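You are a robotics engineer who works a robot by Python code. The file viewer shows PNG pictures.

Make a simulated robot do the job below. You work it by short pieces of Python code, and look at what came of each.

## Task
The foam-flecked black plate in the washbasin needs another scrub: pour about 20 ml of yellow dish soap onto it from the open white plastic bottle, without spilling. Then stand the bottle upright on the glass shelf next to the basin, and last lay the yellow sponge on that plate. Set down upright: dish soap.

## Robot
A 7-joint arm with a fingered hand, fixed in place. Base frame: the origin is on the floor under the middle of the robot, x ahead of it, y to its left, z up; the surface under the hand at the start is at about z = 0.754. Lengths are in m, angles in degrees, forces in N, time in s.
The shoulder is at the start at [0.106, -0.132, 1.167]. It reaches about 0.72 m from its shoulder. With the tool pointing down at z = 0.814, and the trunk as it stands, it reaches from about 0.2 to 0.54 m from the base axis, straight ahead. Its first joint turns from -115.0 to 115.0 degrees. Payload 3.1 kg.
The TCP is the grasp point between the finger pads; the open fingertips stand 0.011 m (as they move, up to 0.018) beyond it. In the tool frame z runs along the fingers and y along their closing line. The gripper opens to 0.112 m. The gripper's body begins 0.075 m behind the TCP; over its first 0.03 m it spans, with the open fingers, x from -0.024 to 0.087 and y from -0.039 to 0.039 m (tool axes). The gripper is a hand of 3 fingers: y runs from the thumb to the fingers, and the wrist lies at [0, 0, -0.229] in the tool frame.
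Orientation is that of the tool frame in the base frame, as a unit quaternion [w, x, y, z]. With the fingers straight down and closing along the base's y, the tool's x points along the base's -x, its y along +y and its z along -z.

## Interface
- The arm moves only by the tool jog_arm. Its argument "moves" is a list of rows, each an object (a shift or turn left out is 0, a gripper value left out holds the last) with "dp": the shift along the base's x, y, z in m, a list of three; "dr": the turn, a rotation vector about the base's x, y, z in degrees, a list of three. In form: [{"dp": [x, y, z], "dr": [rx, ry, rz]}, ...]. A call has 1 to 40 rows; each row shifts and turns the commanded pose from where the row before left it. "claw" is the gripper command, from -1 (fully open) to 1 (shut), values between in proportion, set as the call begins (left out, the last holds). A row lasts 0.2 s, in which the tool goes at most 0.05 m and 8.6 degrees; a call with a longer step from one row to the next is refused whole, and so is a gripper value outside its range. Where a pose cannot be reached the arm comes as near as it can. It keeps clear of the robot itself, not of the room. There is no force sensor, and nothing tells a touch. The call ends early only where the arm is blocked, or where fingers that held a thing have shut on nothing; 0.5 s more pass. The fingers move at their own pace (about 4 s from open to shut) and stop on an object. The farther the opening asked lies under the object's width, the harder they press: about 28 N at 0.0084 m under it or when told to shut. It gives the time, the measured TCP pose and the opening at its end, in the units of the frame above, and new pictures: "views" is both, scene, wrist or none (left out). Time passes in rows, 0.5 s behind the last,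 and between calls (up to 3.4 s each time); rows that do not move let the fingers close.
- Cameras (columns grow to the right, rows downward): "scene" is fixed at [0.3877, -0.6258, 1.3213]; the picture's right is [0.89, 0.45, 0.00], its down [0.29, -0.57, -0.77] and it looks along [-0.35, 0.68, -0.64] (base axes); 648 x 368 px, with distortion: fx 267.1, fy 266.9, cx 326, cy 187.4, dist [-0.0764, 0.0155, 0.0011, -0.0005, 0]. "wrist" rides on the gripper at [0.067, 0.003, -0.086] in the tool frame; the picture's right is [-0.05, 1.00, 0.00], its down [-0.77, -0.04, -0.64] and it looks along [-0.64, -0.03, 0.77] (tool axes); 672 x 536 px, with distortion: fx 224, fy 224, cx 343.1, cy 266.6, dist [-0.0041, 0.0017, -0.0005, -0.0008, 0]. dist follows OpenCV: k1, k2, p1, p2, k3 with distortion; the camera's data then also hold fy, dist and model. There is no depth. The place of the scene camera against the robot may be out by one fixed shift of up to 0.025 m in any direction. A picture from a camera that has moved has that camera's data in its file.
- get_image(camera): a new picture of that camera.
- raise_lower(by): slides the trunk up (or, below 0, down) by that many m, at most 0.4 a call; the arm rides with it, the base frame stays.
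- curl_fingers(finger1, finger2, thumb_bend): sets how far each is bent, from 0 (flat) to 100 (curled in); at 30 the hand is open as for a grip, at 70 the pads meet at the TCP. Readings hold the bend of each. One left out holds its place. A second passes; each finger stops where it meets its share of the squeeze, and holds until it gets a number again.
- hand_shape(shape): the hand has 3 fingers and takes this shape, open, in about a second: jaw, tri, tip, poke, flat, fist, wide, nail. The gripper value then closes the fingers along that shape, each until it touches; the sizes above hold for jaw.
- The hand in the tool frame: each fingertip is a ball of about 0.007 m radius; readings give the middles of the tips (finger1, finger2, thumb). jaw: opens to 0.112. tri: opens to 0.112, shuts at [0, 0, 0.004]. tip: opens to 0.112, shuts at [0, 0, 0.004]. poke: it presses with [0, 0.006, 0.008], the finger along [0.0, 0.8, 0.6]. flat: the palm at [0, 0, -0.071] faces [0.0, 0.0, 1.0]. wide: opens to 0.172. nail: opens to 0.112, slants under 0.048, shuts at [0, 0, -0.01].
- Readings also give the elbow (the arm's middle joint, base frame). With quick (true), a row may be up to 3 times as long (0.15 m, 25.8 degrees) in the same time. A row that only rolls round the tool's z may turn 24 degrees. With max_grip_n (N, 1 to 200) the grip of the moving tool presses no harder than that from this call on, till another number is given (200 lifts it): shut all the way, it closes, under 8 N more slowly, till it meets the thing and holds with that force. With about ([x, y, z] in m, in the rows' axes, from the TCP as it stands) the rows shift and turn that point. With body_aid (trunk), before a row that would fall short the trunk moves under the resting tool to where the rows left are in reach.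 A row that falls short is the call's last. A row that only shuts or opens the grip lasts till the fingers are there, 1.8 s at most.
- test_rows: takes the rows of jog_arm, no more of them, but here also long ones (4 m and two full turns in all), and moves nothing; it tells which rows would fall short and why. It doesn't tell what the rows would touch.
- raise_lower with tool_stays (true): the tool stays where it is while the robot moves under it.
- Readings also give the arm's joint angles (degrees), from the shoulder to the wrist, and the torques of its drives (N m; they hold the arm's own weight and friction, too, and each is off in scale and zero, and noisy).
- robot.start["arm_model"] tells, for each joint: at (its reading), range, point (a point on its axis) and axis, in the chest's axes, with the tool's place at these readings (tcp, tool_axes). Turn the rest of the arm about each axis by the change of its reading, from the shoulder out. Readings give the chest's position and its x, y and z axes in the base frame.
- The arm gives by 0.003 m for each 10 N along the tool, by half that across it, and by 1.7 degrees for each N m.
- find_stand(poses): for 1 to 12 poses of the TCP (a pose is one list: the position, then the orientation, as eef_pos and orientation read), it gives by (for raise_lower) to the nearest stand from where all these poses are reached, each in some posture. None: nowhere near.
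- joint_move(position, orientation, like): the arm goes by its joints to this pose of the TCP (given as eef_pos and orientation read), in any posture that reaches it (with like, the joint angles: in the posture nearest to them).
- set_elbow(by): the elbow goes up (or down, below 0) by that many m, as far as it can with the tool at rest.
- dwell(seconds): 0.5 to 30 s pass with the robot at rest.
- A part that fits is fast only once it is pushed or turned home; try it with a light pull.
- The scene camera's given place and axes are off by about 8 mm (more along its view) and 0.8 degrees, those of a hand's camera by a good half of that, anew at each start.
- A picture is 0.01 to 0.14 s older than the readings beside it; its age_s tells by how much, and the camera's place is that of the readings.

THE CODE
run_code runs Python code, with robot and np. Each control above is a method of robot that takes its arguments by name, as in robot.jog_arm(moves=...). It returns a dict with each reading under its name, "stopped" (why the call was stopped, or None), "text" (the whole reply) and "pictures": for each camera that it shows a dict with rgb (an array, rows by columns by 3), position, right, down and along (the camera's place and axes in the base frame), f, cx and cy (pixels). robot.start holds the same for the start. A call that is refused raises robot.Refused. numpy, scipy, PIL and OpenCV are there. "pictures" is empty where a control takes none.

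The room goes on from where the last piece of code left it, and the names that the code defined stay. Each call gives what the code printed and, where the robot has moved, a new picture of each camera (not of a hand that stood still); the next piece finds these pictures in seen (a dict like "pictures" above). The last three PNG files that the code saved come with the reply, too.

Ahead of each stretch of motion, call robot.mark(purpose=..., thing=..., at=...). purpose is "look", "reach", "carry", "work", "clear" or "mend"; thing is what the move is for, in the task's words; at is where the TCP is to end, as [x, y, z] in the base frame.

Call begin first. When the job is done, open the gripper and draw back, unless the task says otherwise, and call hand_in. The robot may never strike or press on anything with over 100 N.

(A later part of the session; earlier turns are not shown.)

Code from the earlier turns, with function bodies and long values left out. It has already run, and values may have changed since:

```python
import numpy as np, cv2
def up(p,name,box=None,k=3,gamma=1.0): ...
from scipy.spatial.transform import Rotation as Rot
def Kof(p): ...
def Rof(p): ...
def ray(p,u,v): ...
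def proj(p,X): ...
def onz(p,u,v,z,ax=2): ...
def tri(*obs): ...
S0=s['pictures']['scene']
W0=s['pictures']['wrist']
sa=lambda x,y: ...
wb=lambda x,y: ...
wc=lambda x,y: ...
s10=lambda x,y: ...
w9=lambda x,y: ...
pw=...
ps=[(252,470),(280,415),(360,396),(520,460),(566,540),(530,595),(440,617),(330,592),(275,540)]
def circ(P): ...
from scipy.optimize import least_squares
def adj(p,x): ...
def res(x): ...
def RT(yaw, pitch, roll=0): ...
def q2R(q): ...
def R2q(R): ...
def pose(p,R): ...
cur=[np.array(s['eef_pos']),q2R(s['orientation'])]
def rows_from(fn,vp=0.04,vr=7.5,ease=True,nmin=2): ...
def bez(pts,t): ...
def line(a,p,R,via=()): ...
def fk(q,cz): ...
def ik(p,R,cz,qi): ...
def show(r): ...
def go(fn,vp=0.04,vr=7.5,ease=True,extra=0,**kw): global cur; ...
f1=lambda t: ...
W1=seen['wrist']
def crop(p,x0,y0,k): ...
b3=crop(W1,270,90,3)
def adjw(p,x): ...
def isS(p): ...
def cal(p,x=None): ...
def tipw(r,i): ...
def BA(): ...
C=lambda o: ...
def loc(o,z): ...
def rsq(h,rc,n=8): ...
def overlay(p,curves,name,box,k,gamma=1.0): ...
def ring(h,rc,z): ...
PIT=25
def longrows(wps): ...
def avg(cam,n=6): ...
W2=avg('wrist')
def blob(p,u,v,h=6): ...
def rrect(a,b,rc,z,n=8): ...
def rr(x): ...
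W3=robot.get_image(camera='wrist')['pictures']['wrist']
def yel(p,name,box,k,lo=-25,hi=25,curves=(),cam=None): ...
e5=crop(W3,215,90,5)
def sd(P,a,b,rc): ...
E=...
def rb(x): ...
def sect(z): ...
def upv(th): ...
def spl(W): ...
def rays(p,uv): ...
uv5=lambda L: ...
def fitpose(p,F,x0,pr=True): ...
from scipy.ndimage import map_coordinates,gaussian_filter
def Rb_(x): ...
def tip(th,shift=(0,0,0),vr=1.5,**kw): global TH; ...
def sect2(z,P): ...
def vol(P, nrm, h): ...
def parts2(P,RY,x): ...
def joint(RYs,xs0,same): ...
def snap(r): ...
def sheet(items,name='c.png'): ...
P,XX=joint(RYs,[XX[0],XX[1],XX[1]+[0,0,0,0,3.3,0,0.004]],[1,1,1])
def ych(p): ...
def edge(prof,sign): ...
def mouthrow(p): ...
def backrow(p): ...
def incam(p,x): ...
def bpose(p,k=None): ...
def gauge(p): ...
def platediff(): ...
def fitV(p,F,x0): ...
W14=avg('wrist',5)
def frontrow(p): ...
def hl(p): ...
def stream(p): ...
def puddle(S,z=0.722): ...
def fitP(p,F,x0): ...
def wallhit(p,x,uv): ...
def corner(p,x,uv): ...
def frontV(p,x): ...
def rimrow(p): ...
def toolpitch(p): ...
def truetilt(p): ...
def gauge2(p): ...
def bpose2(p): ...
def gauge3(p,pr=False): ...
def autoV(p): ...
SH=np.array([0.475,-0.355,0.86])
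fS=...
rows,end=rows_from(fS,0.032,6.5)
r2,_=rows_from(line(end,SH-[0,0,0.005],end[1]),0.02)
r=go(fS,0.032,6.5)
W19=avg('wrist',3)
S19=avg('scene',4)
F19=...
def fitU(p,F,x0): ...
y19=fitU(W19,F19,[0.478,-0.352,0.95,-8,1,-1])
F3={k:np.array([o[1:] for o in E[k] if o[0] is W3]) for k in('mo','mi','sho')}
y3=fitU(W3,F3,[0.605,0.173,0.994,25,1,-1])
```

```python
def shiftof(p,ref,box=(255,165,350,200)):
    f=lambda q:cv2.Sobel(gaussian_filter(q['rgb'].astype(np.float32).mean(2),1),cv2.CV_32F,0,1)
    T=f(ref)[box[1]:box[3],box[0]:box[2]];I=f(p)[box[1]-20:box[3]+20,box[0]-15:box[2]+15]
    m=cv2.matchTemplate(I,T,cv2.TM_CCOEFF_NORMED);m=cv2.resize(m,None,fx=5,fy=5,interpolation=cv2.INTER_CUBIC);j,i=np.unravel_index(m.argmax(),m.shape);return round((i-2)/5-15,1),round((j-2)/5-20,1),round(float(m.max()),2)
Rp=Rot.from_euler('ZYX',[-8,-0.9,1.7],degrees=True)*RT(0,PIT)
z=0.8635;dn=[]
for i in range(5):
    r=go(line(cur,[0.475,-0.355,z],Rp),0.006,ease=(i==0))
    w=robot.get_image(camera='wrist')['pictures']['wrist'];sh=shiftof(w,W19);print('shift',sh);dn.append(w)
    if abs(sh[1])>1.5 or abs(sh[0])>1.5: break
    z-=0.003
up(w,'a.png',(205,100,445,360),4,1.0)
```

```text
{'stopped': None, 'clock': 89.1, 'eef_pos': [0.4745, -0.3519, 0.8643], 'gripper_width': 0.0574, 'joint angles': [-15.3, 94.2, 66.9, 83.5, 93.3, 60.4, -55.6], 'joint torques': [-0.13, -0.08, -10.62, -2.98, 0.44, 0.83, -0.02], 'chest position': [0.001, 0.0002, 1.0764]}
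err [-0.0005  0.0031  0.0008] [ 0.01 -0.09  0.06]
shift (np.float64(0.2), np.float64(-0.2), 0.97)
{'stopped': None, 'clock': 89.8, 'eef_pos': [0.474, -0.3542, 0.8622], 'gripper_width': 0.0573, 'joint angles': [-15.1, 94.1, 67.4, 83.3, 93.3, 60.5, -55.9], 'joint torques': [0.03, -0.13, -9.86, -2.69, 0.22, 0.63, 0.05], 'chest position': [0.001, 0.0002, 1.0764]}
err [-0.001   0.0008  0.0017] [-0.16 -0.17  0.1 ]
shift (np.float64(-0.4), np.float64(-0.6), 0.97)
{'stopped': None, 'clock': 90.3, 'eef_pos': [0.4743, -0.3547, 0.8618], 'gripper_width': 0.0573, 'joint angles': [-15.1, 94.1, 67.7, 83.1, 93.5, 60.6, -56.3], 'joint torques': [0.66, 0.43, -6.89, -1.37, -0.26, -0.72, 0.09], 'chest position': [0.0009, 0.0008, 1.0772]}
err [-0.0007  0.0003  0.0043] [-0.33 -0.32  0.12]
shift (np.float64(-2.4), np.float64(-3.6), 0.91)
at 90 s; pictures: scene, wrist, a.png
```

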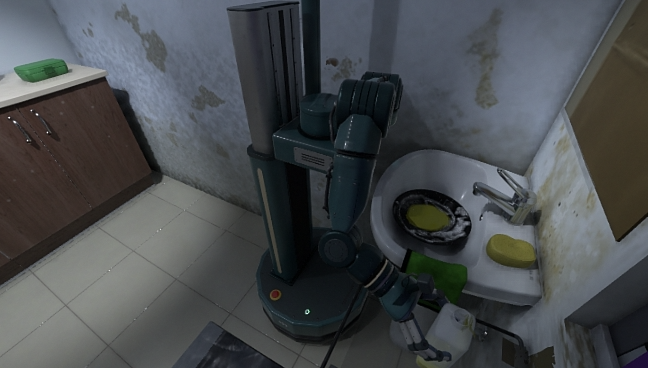

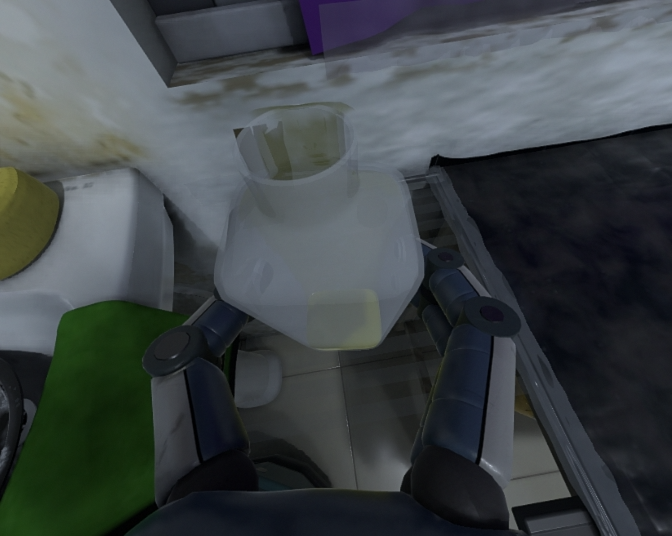

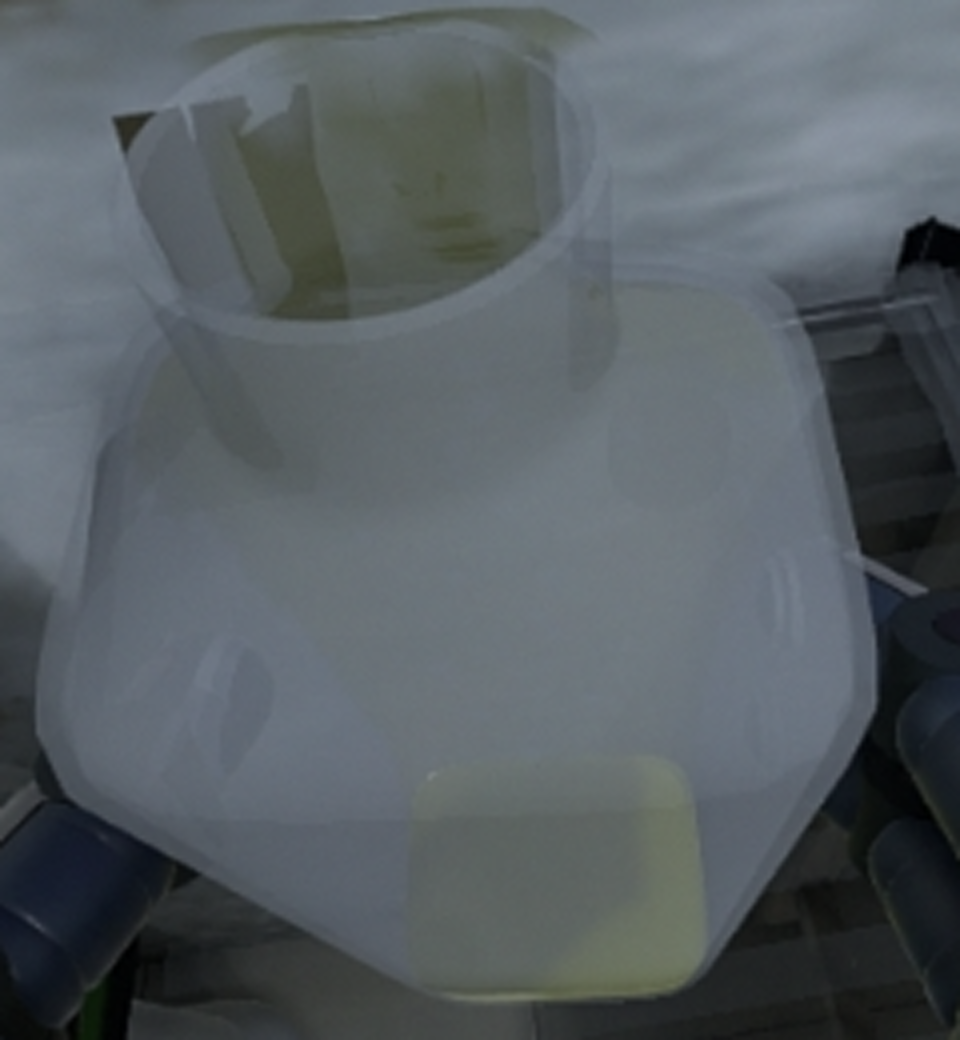

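```python
robot.mark(purpose='clear',thing='dish soap bottle',at=[0.41,-0.345,0.90])
r=robot.jog_arm(moves=[{'dp':[0,0,0]}],claw=-1);show(r)
# sponge: fit a rounded slab to its outlines
def outline(p,box,thr=22):
    y=gaussian_filter(ych(p),0.7);im=p['rgb'].astype(float);m=(y>thr)&(im[...,0]>0.85*im[...,1]);mm=np.zeros_like(m);mm[box[1]:box[3],box[0]:box[2]]=1
    c=max(cv2.findContours((m&mm).astype(np.uint8),cv2.RETR_EXTERNAL,cv2.CHAIN_APPROX_NONE)[0],key=len)[:,0];return c.astype(float)
oS=outline(S19,(480,228,542,275));o1=outline(W1,(505,270,580,370),35);o1=o1[o1[:,0]>528];o0=outline(W0,(435,210,490,275));o0=o0[(o0[:,1]<230)|(o0[:,0]<452)]
o9=outline(W19,(0,170,85,300));o9=o9[o9[:,0]>3];o2=outline(W2,(590,340,672,480),30);o2=o2[(o2[:,0]<668)&((o2[:,1]<372)|(o2[:,0]>640))]
OB=[(S19,oS[::3]),(W1,o1[::4]),(W0,o0[::3]),(W19,o9[::6]),(W2,o2[::6])]
def slab(x):
    R=Rot.from_euler('z',x[2],degrees=True);return [R.apply(rrect(x[3]-e,x[4]-e,max(min(x[5],x[4])-e,0.001),z,10))+[x[0],x[1],0] for z,e in((0.821,0.003),(0.826,0),(x[6]-0.005,0),(x[6],0.003))]
def rsp(x):
    r=[]
    for p,c in OB:
        h=cv2.convexHull(proj(cal(p),np.vstack(slab(x))).astype(np.float32));d=np.linalg.norm(p['position']-[x[0],x[1],0.84])/p['f']*1000
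        r+=[cv2.pointPolygonTest(h,(float(a),float(b)),True)*d for a,b in c]
    return np.array(r)
o=least_squares(rsp,[0.585,-0.095,10,0.056,0.038,0.028,0.86],diff_step=2e-3,x_scale='jac',loss='soft_l1');XSp=o.x;print(o.x.round(4),o.fun.std())
overlay(S19,slab(XSp)[1:3],'a.png',(460,205,560,295),8,0.7);overlay(W1,slab(XSp)[1:3],'b.png',(470,250,600,380),6);overlay(W19,slab(XSp)[1:3],'c.png',(0,140,160,320),5,0.7)
```

```text
{'stopped': None, 'clock': 91.8, 'eef_pos': [0.4735, -0.3534, 0.8578], 'gripper_width': 0.1114, 'joint angles': [-14.9, 93.9, 68.1, 82.9, 93.5, 60.5, -56.3], 'joint torques': [-0.49, 0.16, -10.09, -2.45, 0.27, 0.65, 0.02], 'chest position': [0.0011, -0.0003, 1.0767]}
err [-0.0015  0.0016  0.0003] [-0.09 -0.08 -0.  ]
[ 0.5811 -0.0909 14.0191  0.0478  0.0309  0.058   0.8506] 8.464185295386036
at 92 s; pictures: scene, wrist, a.png, b.png, c.png
```

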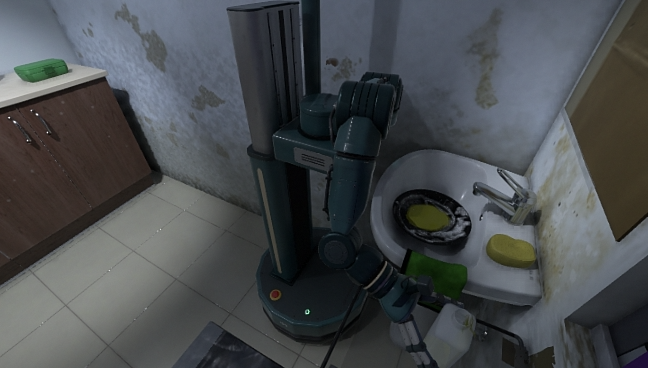

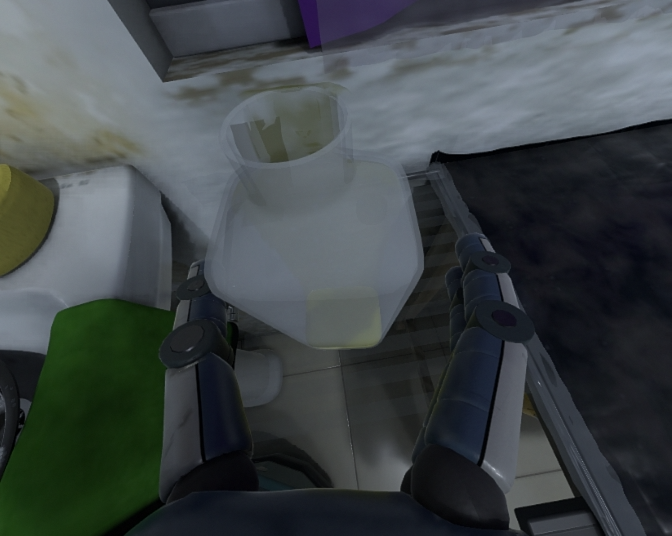

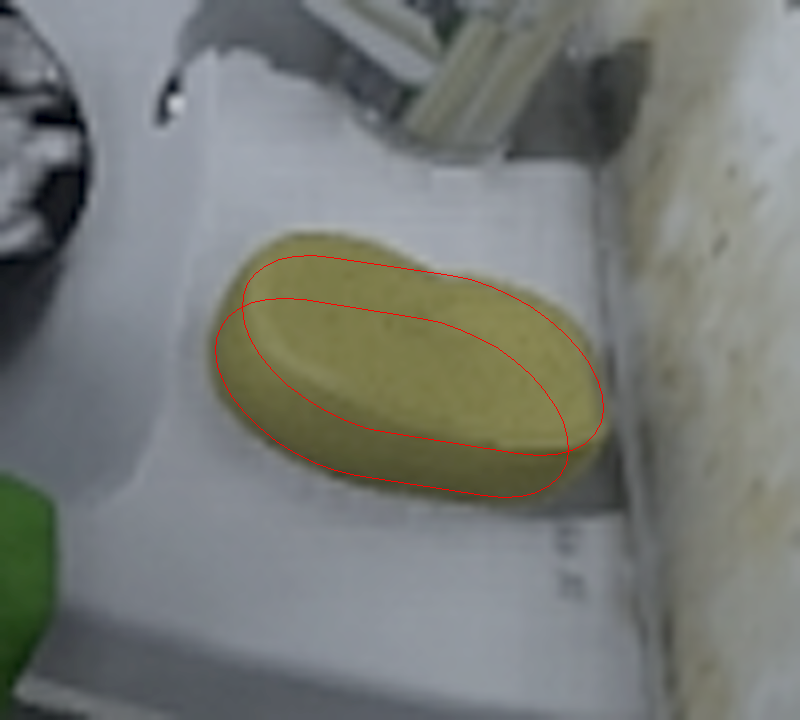

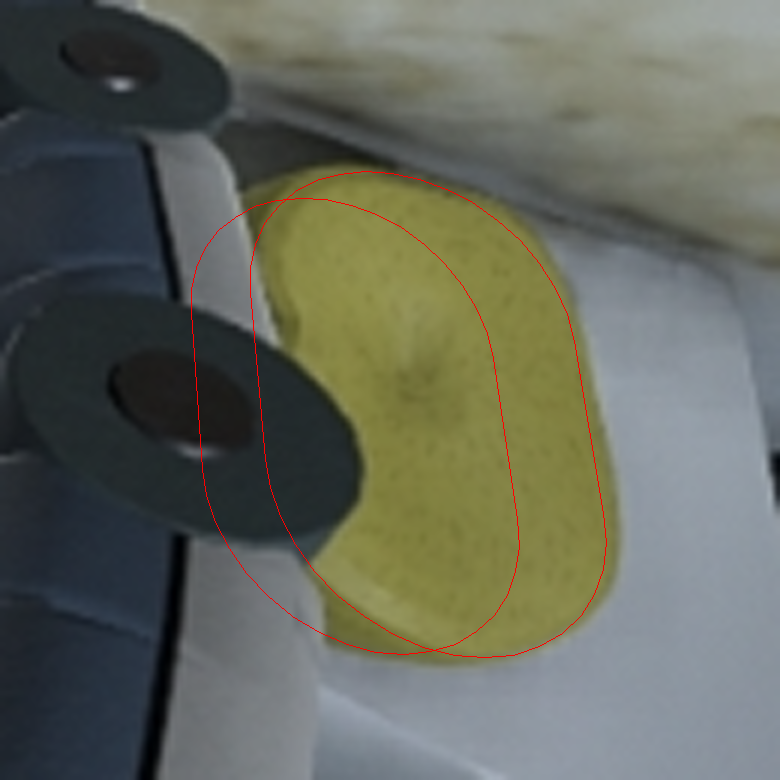

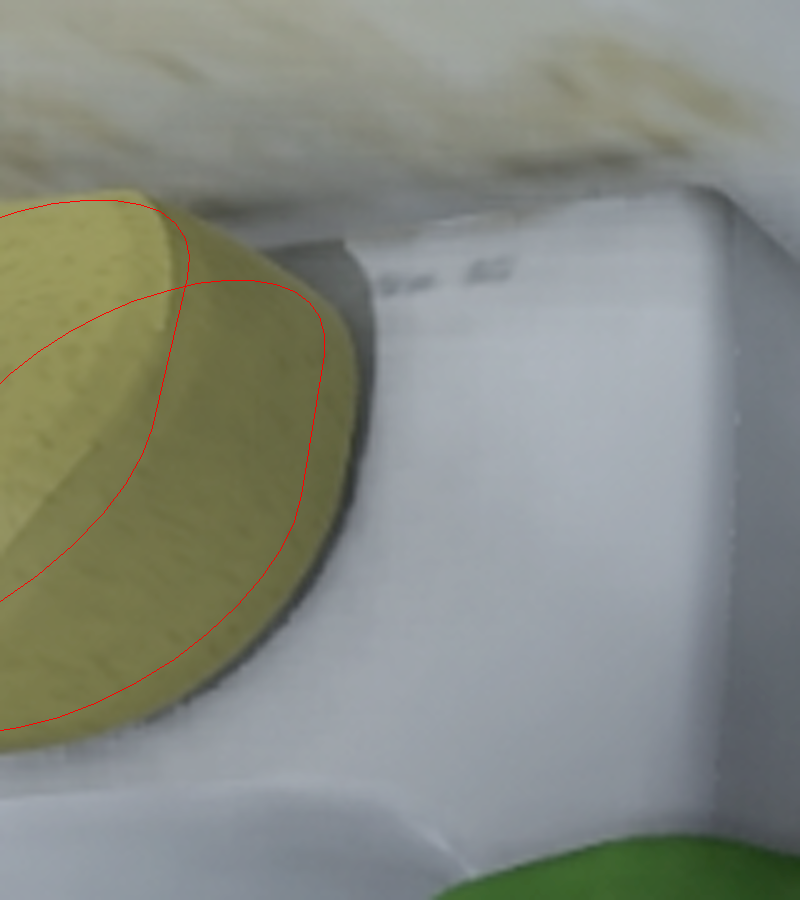

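```python
SG=np.array([0.577,-0.093,0.840]);RS=RT(12,62)
robot.mark(purpose='reach',thing='yellow sponge',at=[float(v) for v in SG])
pre=SG-RS.apply([0,0,0.065])
f=spl([[*cur[0],-8,PIT-0.9,0],[0.405,-0.345,0.895,-8,PIT,0],[0.395,-0.30,0.955,-4,35,0],[0.45,-0.17,0.975,6,52,0],[0.515,-0.108,0.945,12,62,0],[*pre,12,62,0]])
d0=(cur[1]*f(0)[1].inv()).as_rotvec()
f2=lambda t:(f(t)[0],Rot.from_rotvec(d0*(1-t))*f(t)[1])
r=go(f2,0.036,7);r20=r
W20=avg('wrist',2);S20=avg('scene',4)
overlay(W20,slab(XSp)[1:3],'a.png',(170,80,520,400),3.5);up(S20,'b.png',(330,170,600,368),4,0.7)
```

```text
{'stopped': None, 'clock': 95.3, 'eef_pos': [0.5439, -0.0954, 0.8963], 'gripper_width': 0.1114, 'joint angles': [-36.1, 73.3, 34.7, 105.1, 46.6, 29.5, 1.5], 'joint torques': [-0.85, 0.57, -8.43, -2.63, 0.22, -0.04, -0.01], 'chest position': [0.0019, 0.002, 1.076]}
err [-0.0033  0.0039 -0.0011] [0.13 0.19 0.23]
at 95 s; pictures: scene, wrist, a.png, b.png
```

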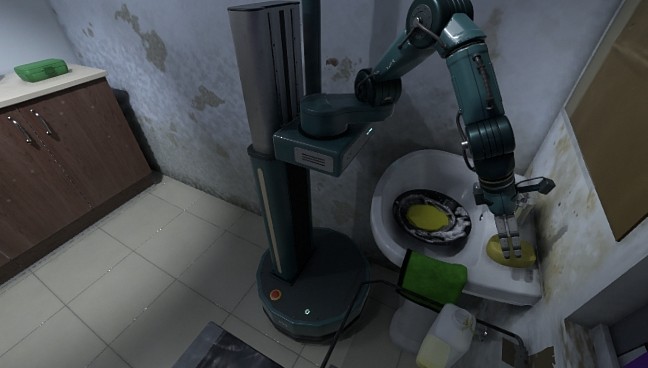

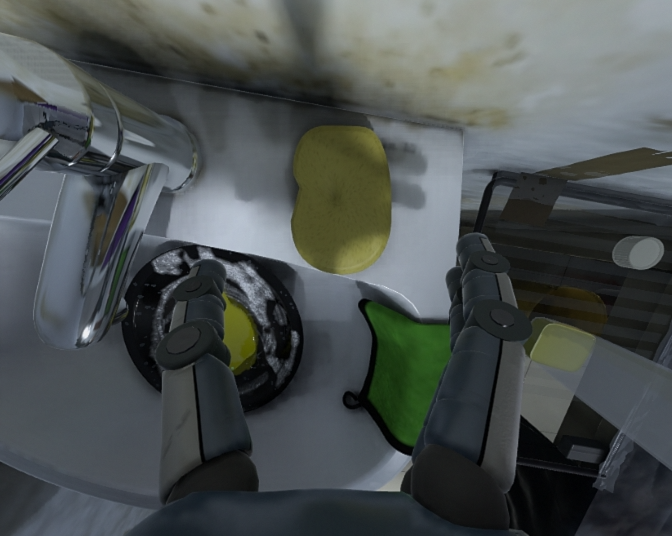

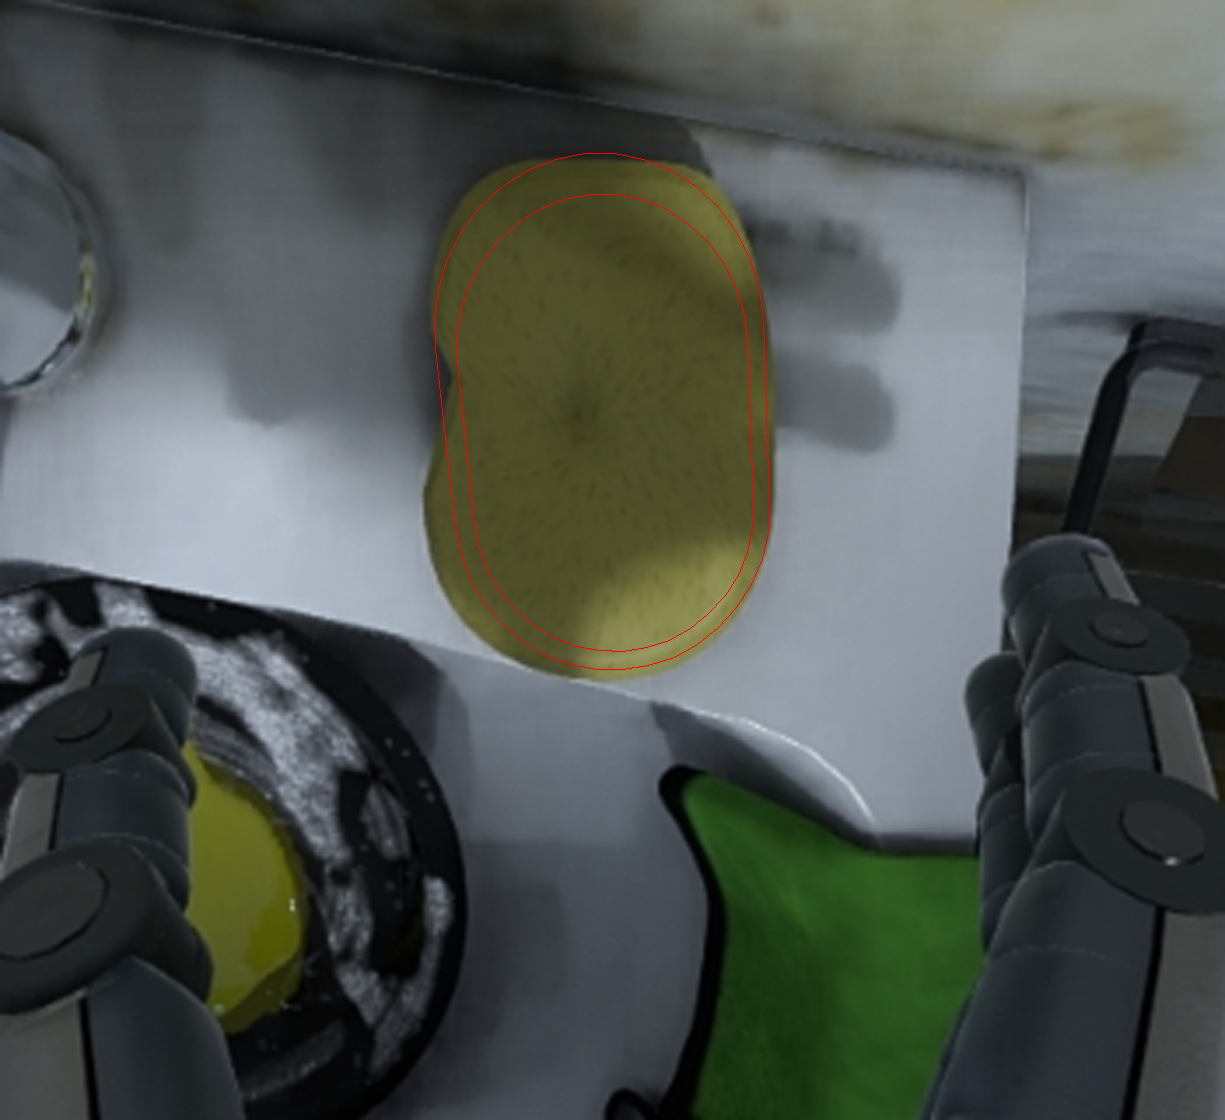

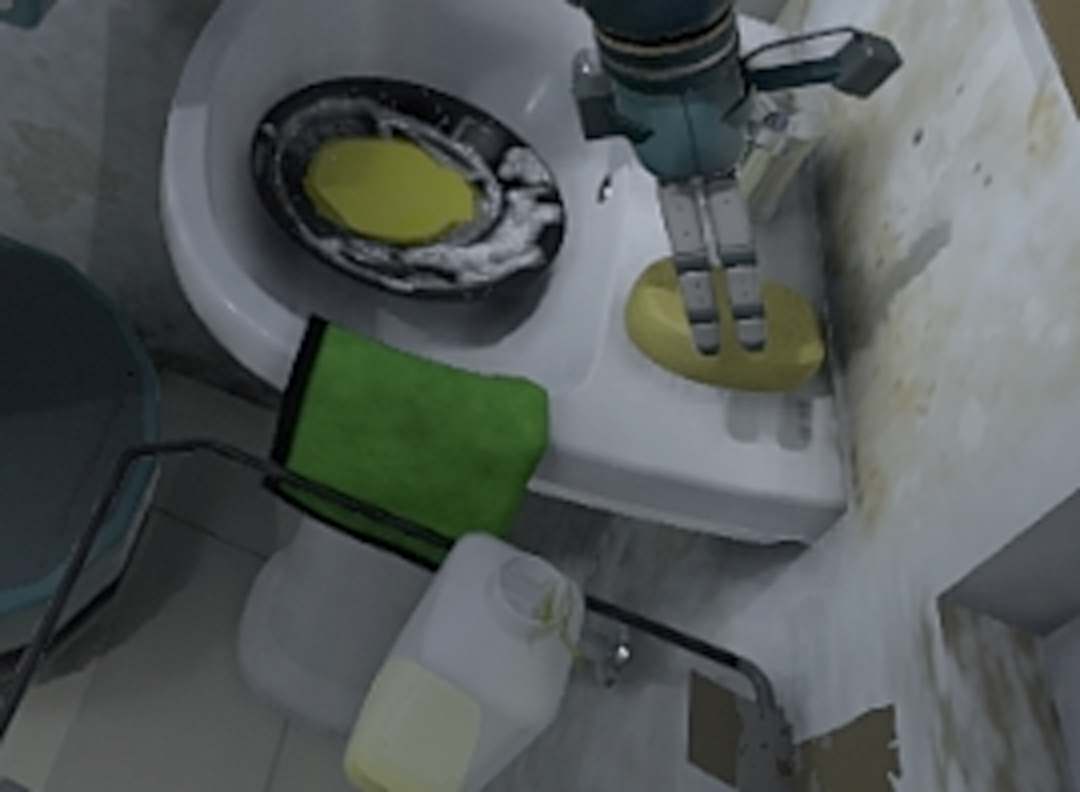

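```python
SG=np.array([0.5785,-0.0925,0.841])
r=go(line(cur,SG,RS),0.022,claw=-0.65)
r=robot.jog_arm(moves=[{'dp':[0,0,0]}],claw=1,max_grip_n=8);show(r);print(r['fingertips'],r['bend'])
```

```text
{'stopped': None, 'clock': 96.8, 'eef_pos': [0.577, -0.0883, 0.841], 'gripper_width': 0.0905, 'joint angles': [-36.3, 69.7, 47.8, 96.8, 54.0, 24.6, -3.3], 'joint torques': [0.01, -0.33, -8.91, -3.05, 0.07, 0.09, 0.08], 'chest position': [0.002, 0.0021, 1.076]}
err [-0.0015  0.0042  0.    ] [0.15 0.2  0.12]
{'stopped': None, 'clock': 102.8, 'eef_pos': [0.576, -0.0902, 0.8419], 'gripper_width': 0.032, 'joint angles': [-36.1, 69.7, 47.9, 96.6, 54.0, 24.7, -3.3], 'joint torques': [0.07, 0.55, -8.63, -2.66, 0.05, 0.05, -0.03], 'chest position': [0.002, 0.0021, 1.076]}
err [-0.0025  0.0023  0.0009] [0.15 0.2  0.12]
[[0.0104, 0.0099, 0.0043], [-0.01, 0.0098, 0.0055], [0.0005, -0.0373, 0.0031]] [68.0, 68.0, 50.0]
at 103 s; pictures: scene, wrist
```

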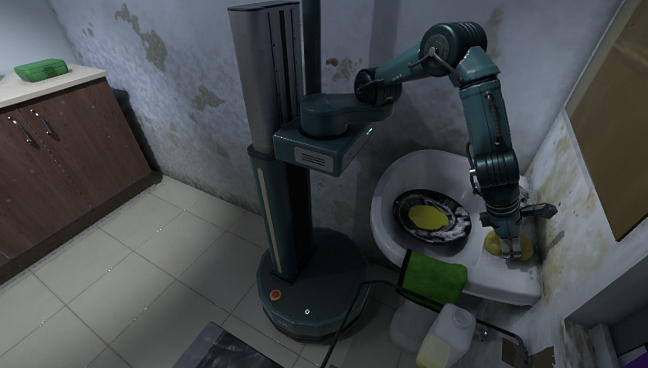

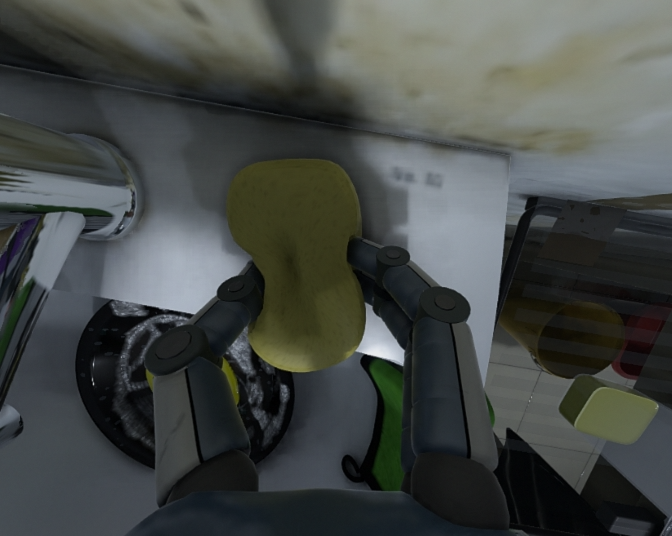

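```python
PL=np.array([0.394,0.042,0.7445])
robot.mark(purpose='carry',thing='yellow sponge',at=[float(v) for v in PL])
f=spl([[*cur[0],12,62],[0.565,-0.094,0.885,12,62],[0.46,-0.075,0.905,22,62],[0.39,-0.005,0.86,36,62],[0.392,0.04,0.772,40,62]])
rows,end=rows_from(f,0.032,7);r2,_=rows_from(line(end,PL,end[1]),0.02);t=robot.test_rows(moves=rows+r2)['text'];print(t)
if 'every row is in reach' in t:
    r=go(f,0.032,7);print(r['fingertips'])
    W21=avg('wrist',2);S21=avg('scene',3);up(S21,'a.png',(350,110,550,290),5,0.7)
```

```text
every row is in reach
fingertips at the last pose, as now bent (base frame): [[0.407, 0.042, 0.746], [0.394, 0.031, 0.736], [0.37, 0.072, 0.742]]
{'stopped': None, 'clock': 106.2, 'eef_pos': [0.3902, 0.0424, 0.7722], 'gripper_width': 0.0289, 'joint angles': [-76.5, 114.0, 52.0, 120.1, 87.7, 27.4, -73.2], 'joint torques': [-0.78, 0.36, -8.37, -1.17, 0.04, 0.43, 0.03], 'chest position': [0.001, 0.0014, 1.0765]}
err [-0.0018  0.0024  0.0002] [-0.01 -0.22  0.01]
[[0.01, 0.008, 0.0043], [-0.0098, 0.0082, 0.0051], [0.0, -0.0356, 0.0031]]
at 106 s; pictures: scene, wrist, a.png
```

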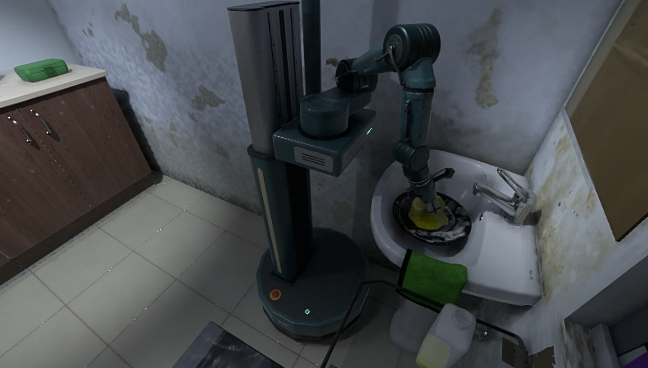

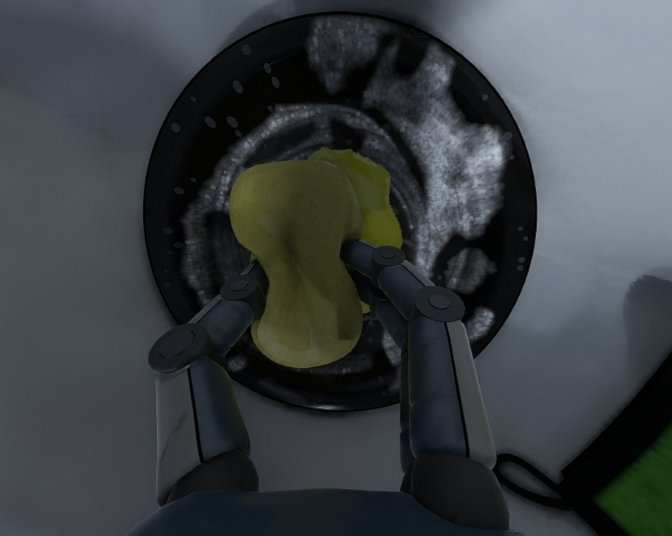

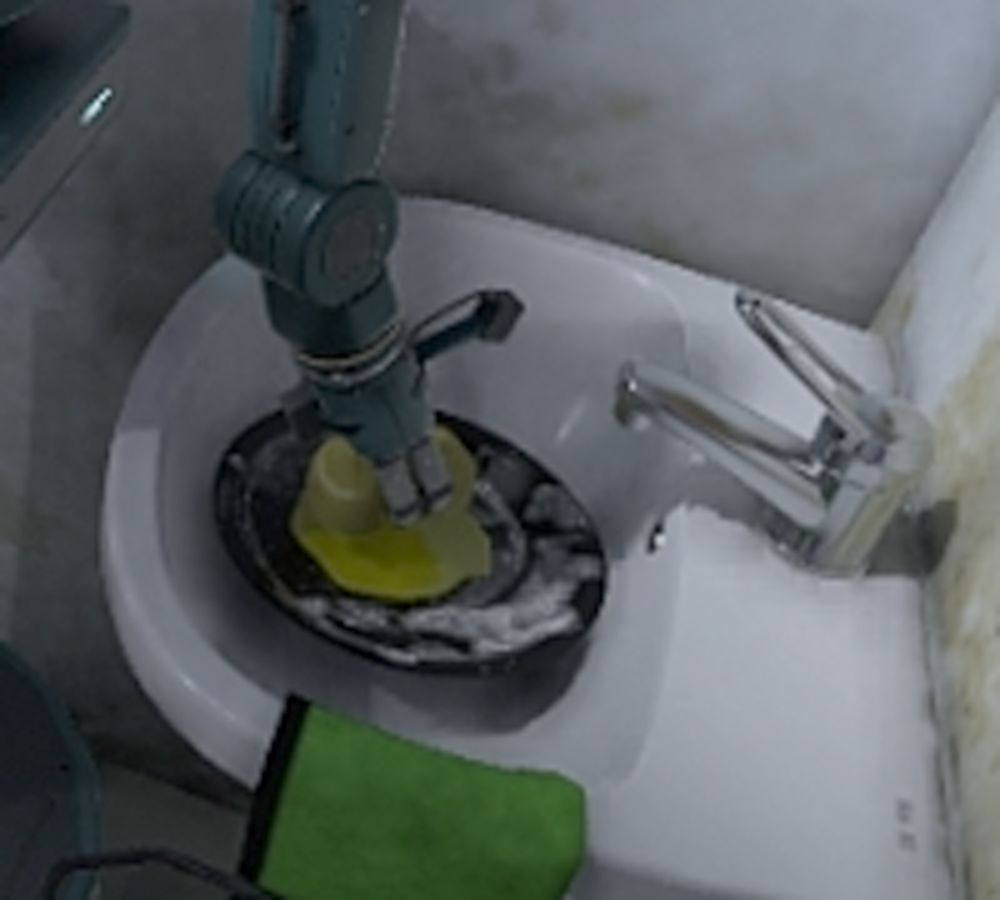

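```python
pr=[(W21,*q) for q in [(340,12),(230,42),(160,130),(143,215),(165,305),(330,410),(500,325),(537,215),(515,120),(450,45)]]+[wb(*q) for q in pw]+[sa(*q) for q in ps]
def rp(x):
    n=Rot.from_euler('xy',x[4:6],degrees=True).apply([0,0,1]);out=[]
    for ob in pr:
        o,d=ray(*C(ob));X=o+d*((x[:3]-o)@n)/(d@n);out.append(np.linalg.norm(X-x[:3])-x[3])
    return out
o=least_squares(rp,[0.397,0.056,0.745,0.118,0,0]);print(o.x.round(4),o.fun.std())
print('ring',tri(C((W14,334,45)),C(wb(826,497)),C(b3(279,931)),C(crop(S0,360,110,7)(483,752))))
```

```text
[ 0.3966  0.0474  0.7449  0.1154  0.8647 -0.8857] 0.0018393563639526652
ring (array([0.396 , 0.056 , 0.7228]), [0.0005, 0.0004, 0.0003, 0.0002])
at 106 s; pictures: none, as the robot has not moved
```

```python
PL=np.array([0.398,0.037,0.7445])
r=go(line(cur,PL,cur[1]),0.007)
robot.mark(purpose='clear',thing='yellow sponge',at=[0.36,0.0,0.95])
r=robot.jog_arm(moves=[{'dp':[0,0,0]}],claw=-0.85);show(r);print(r['fingertips'])
```

```text
{'stopped': None, 'clock': 107.8, 'eef_pos': [0.3953, 0.0382, 0.7468], 'gripper_width': 0.0289, 'joint angles': [-77.0, 114.2, 58.8, 114.6, 90.4, 27.4, -76.0], 'joint torques': [-0.45, 0.1, -8.53, -1.22, 0.01, 0.2, 0.04], 'chest position': [0.001, 0.0014, 1.0765]}
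err [-0.0027  0.0012  0.0023] [ 0.07 -0.2   0.14]
{'stopped': None, 'clock': 109.0, 'eef_pos': [0.3954, 0.038, 0.7468], 'gripper_width': 0.1038, 'joint angles': [-77.0, 114.2, 58.8, 114.5, 90.4, 27.4, -76.0], 'joint torques': [-0.48, 0.12, -8.49, -1.25, 0.01, 0.44, 0.02], 'chest position': [0.0011, 0.0013, 1.0765]}
err [-0.0026  0.001   0.0023] [-0.01 -0.22  0.01]
[[0.0093, 0.0589, 0.0046], [-0.0098, 0.0584, 0.0052], [0.0003, -0.0603, 0.003]]
at 109 s; pictures: scene, wrist
```

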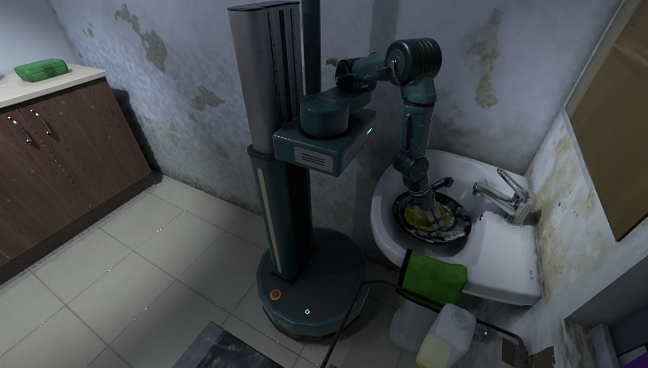

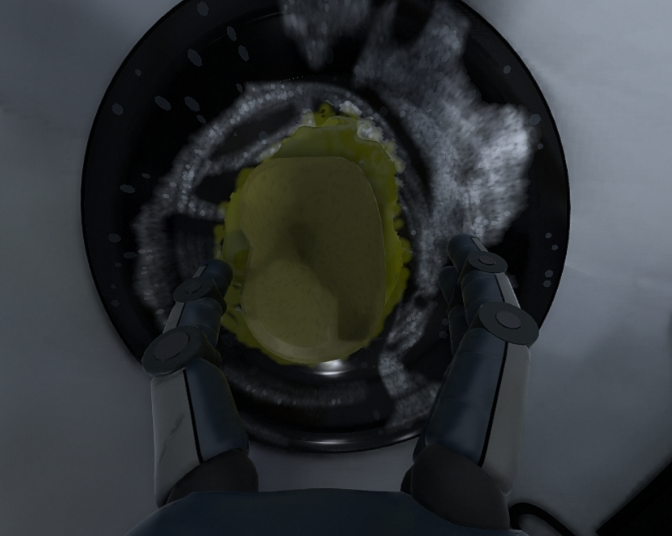

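```python
r=go(line(cur,[0.36,0.0,0.98],cur[1],via=[[0.365,0.01,0.84]]),0.035,claw=-1)
W22=avg('wrist',2);S22=avg('scene',4);up(S22,'a.png',(340,130,600,368),5,0.7);up(W22,'b.png',None,2,0.8)
```

```text
{'stopped': None, 'clock': 113.0, 'eef_pos': [0.3603, 0.0016, 0.9805], 'gripper_width': 0.1116, 'joint angles': [-52.1, 106.2, -0.1, 132.9, 35.2, 54.9, -26.7], 'joint torques': [-0.14, -0.12, -3.67, -3.08, 0.24, 0.2, 0.03], 'chest position': [0.0009, 0.0014, 1.0765]}
err [0.0003 0.0016 0.0005] [ 0.07 -0.2   0.14]
at 113 s; pictures: scene, wrist, a.png, b.png
```

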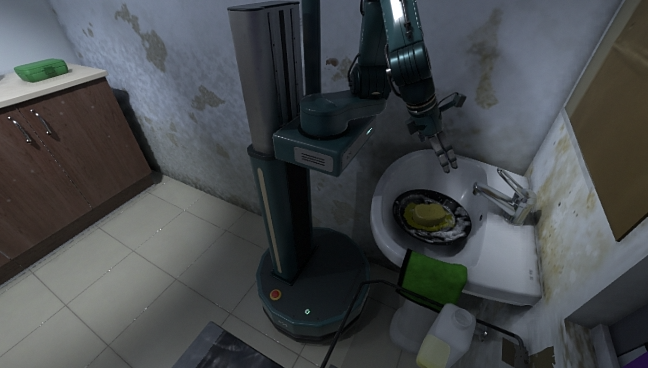

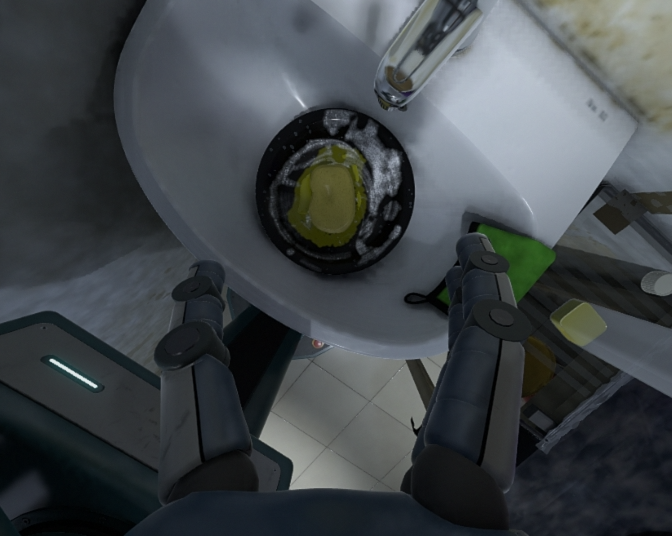

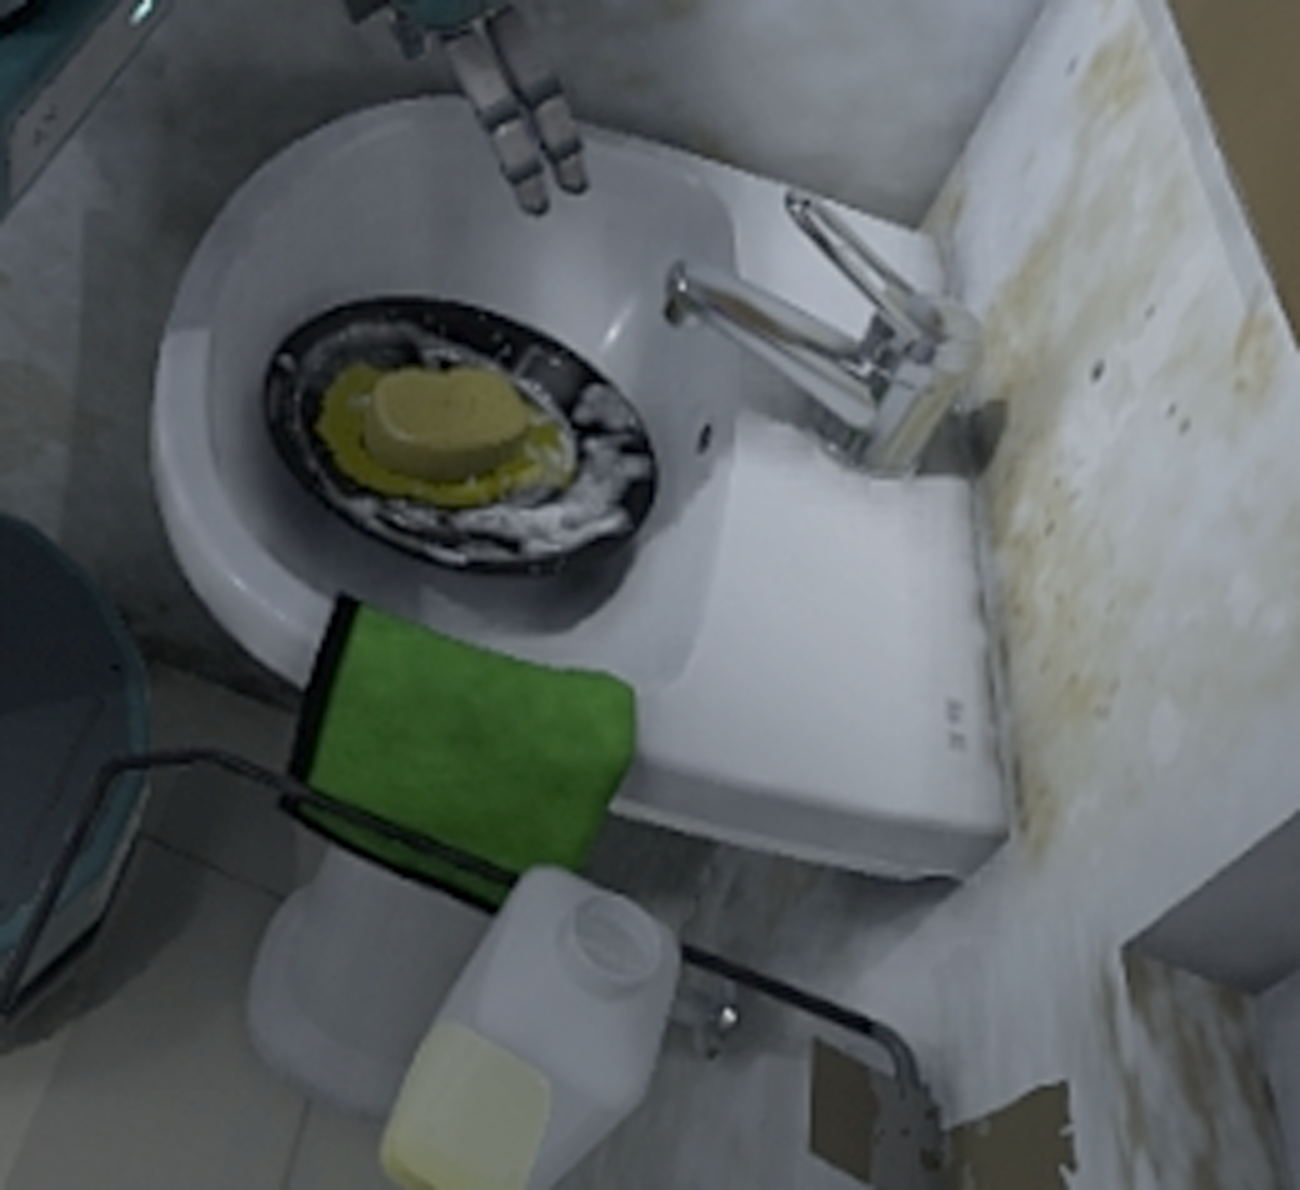

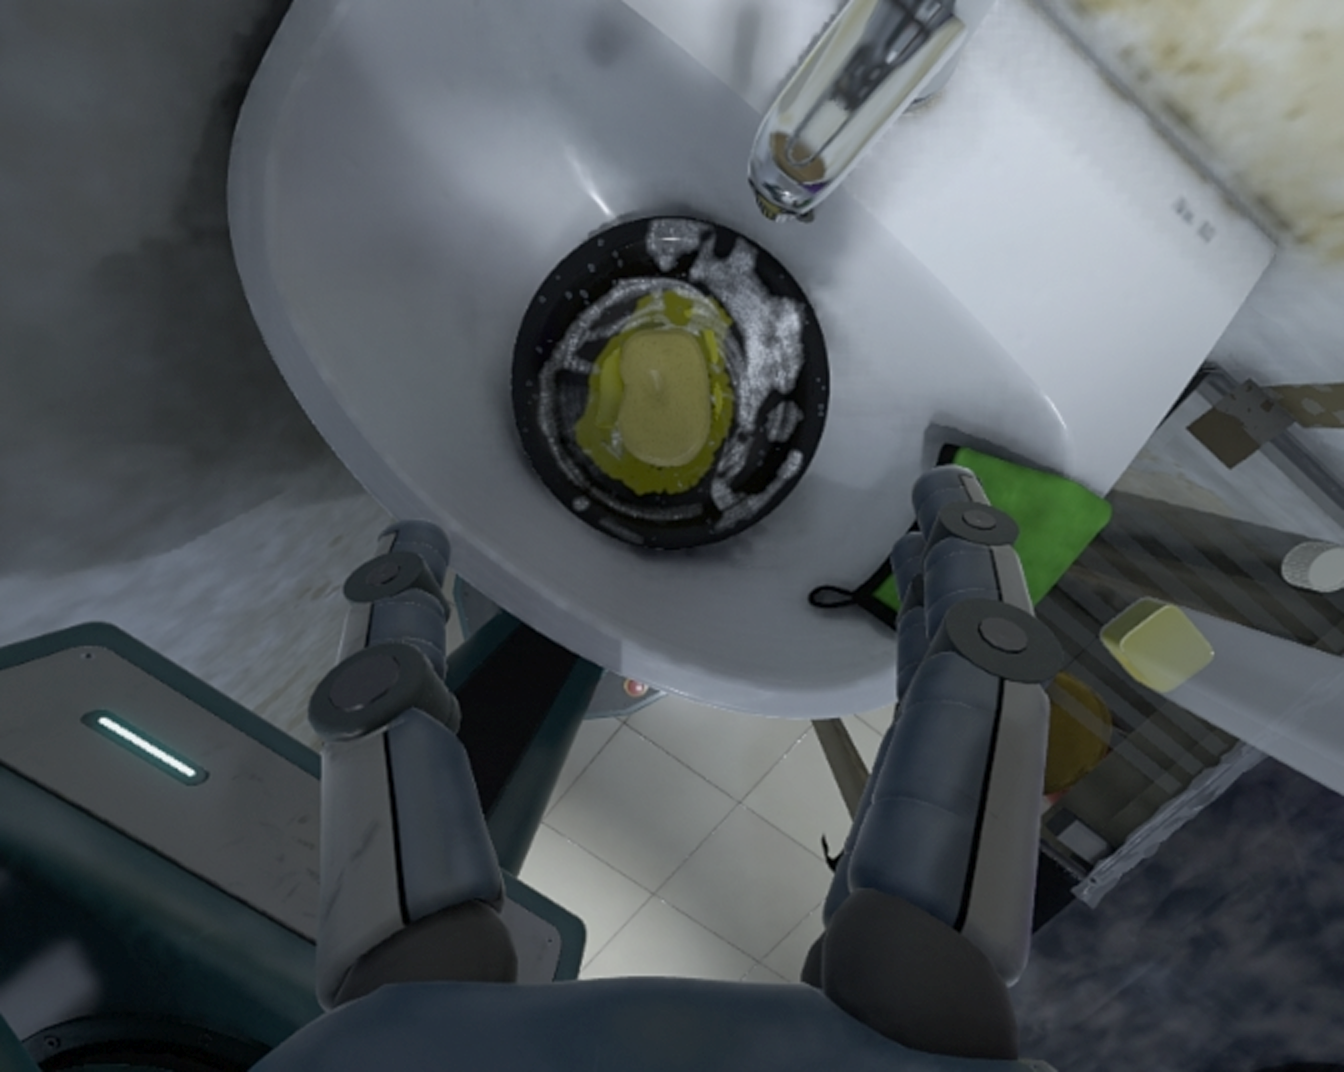

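Request:
hand_in()

```text
Handed in.
```

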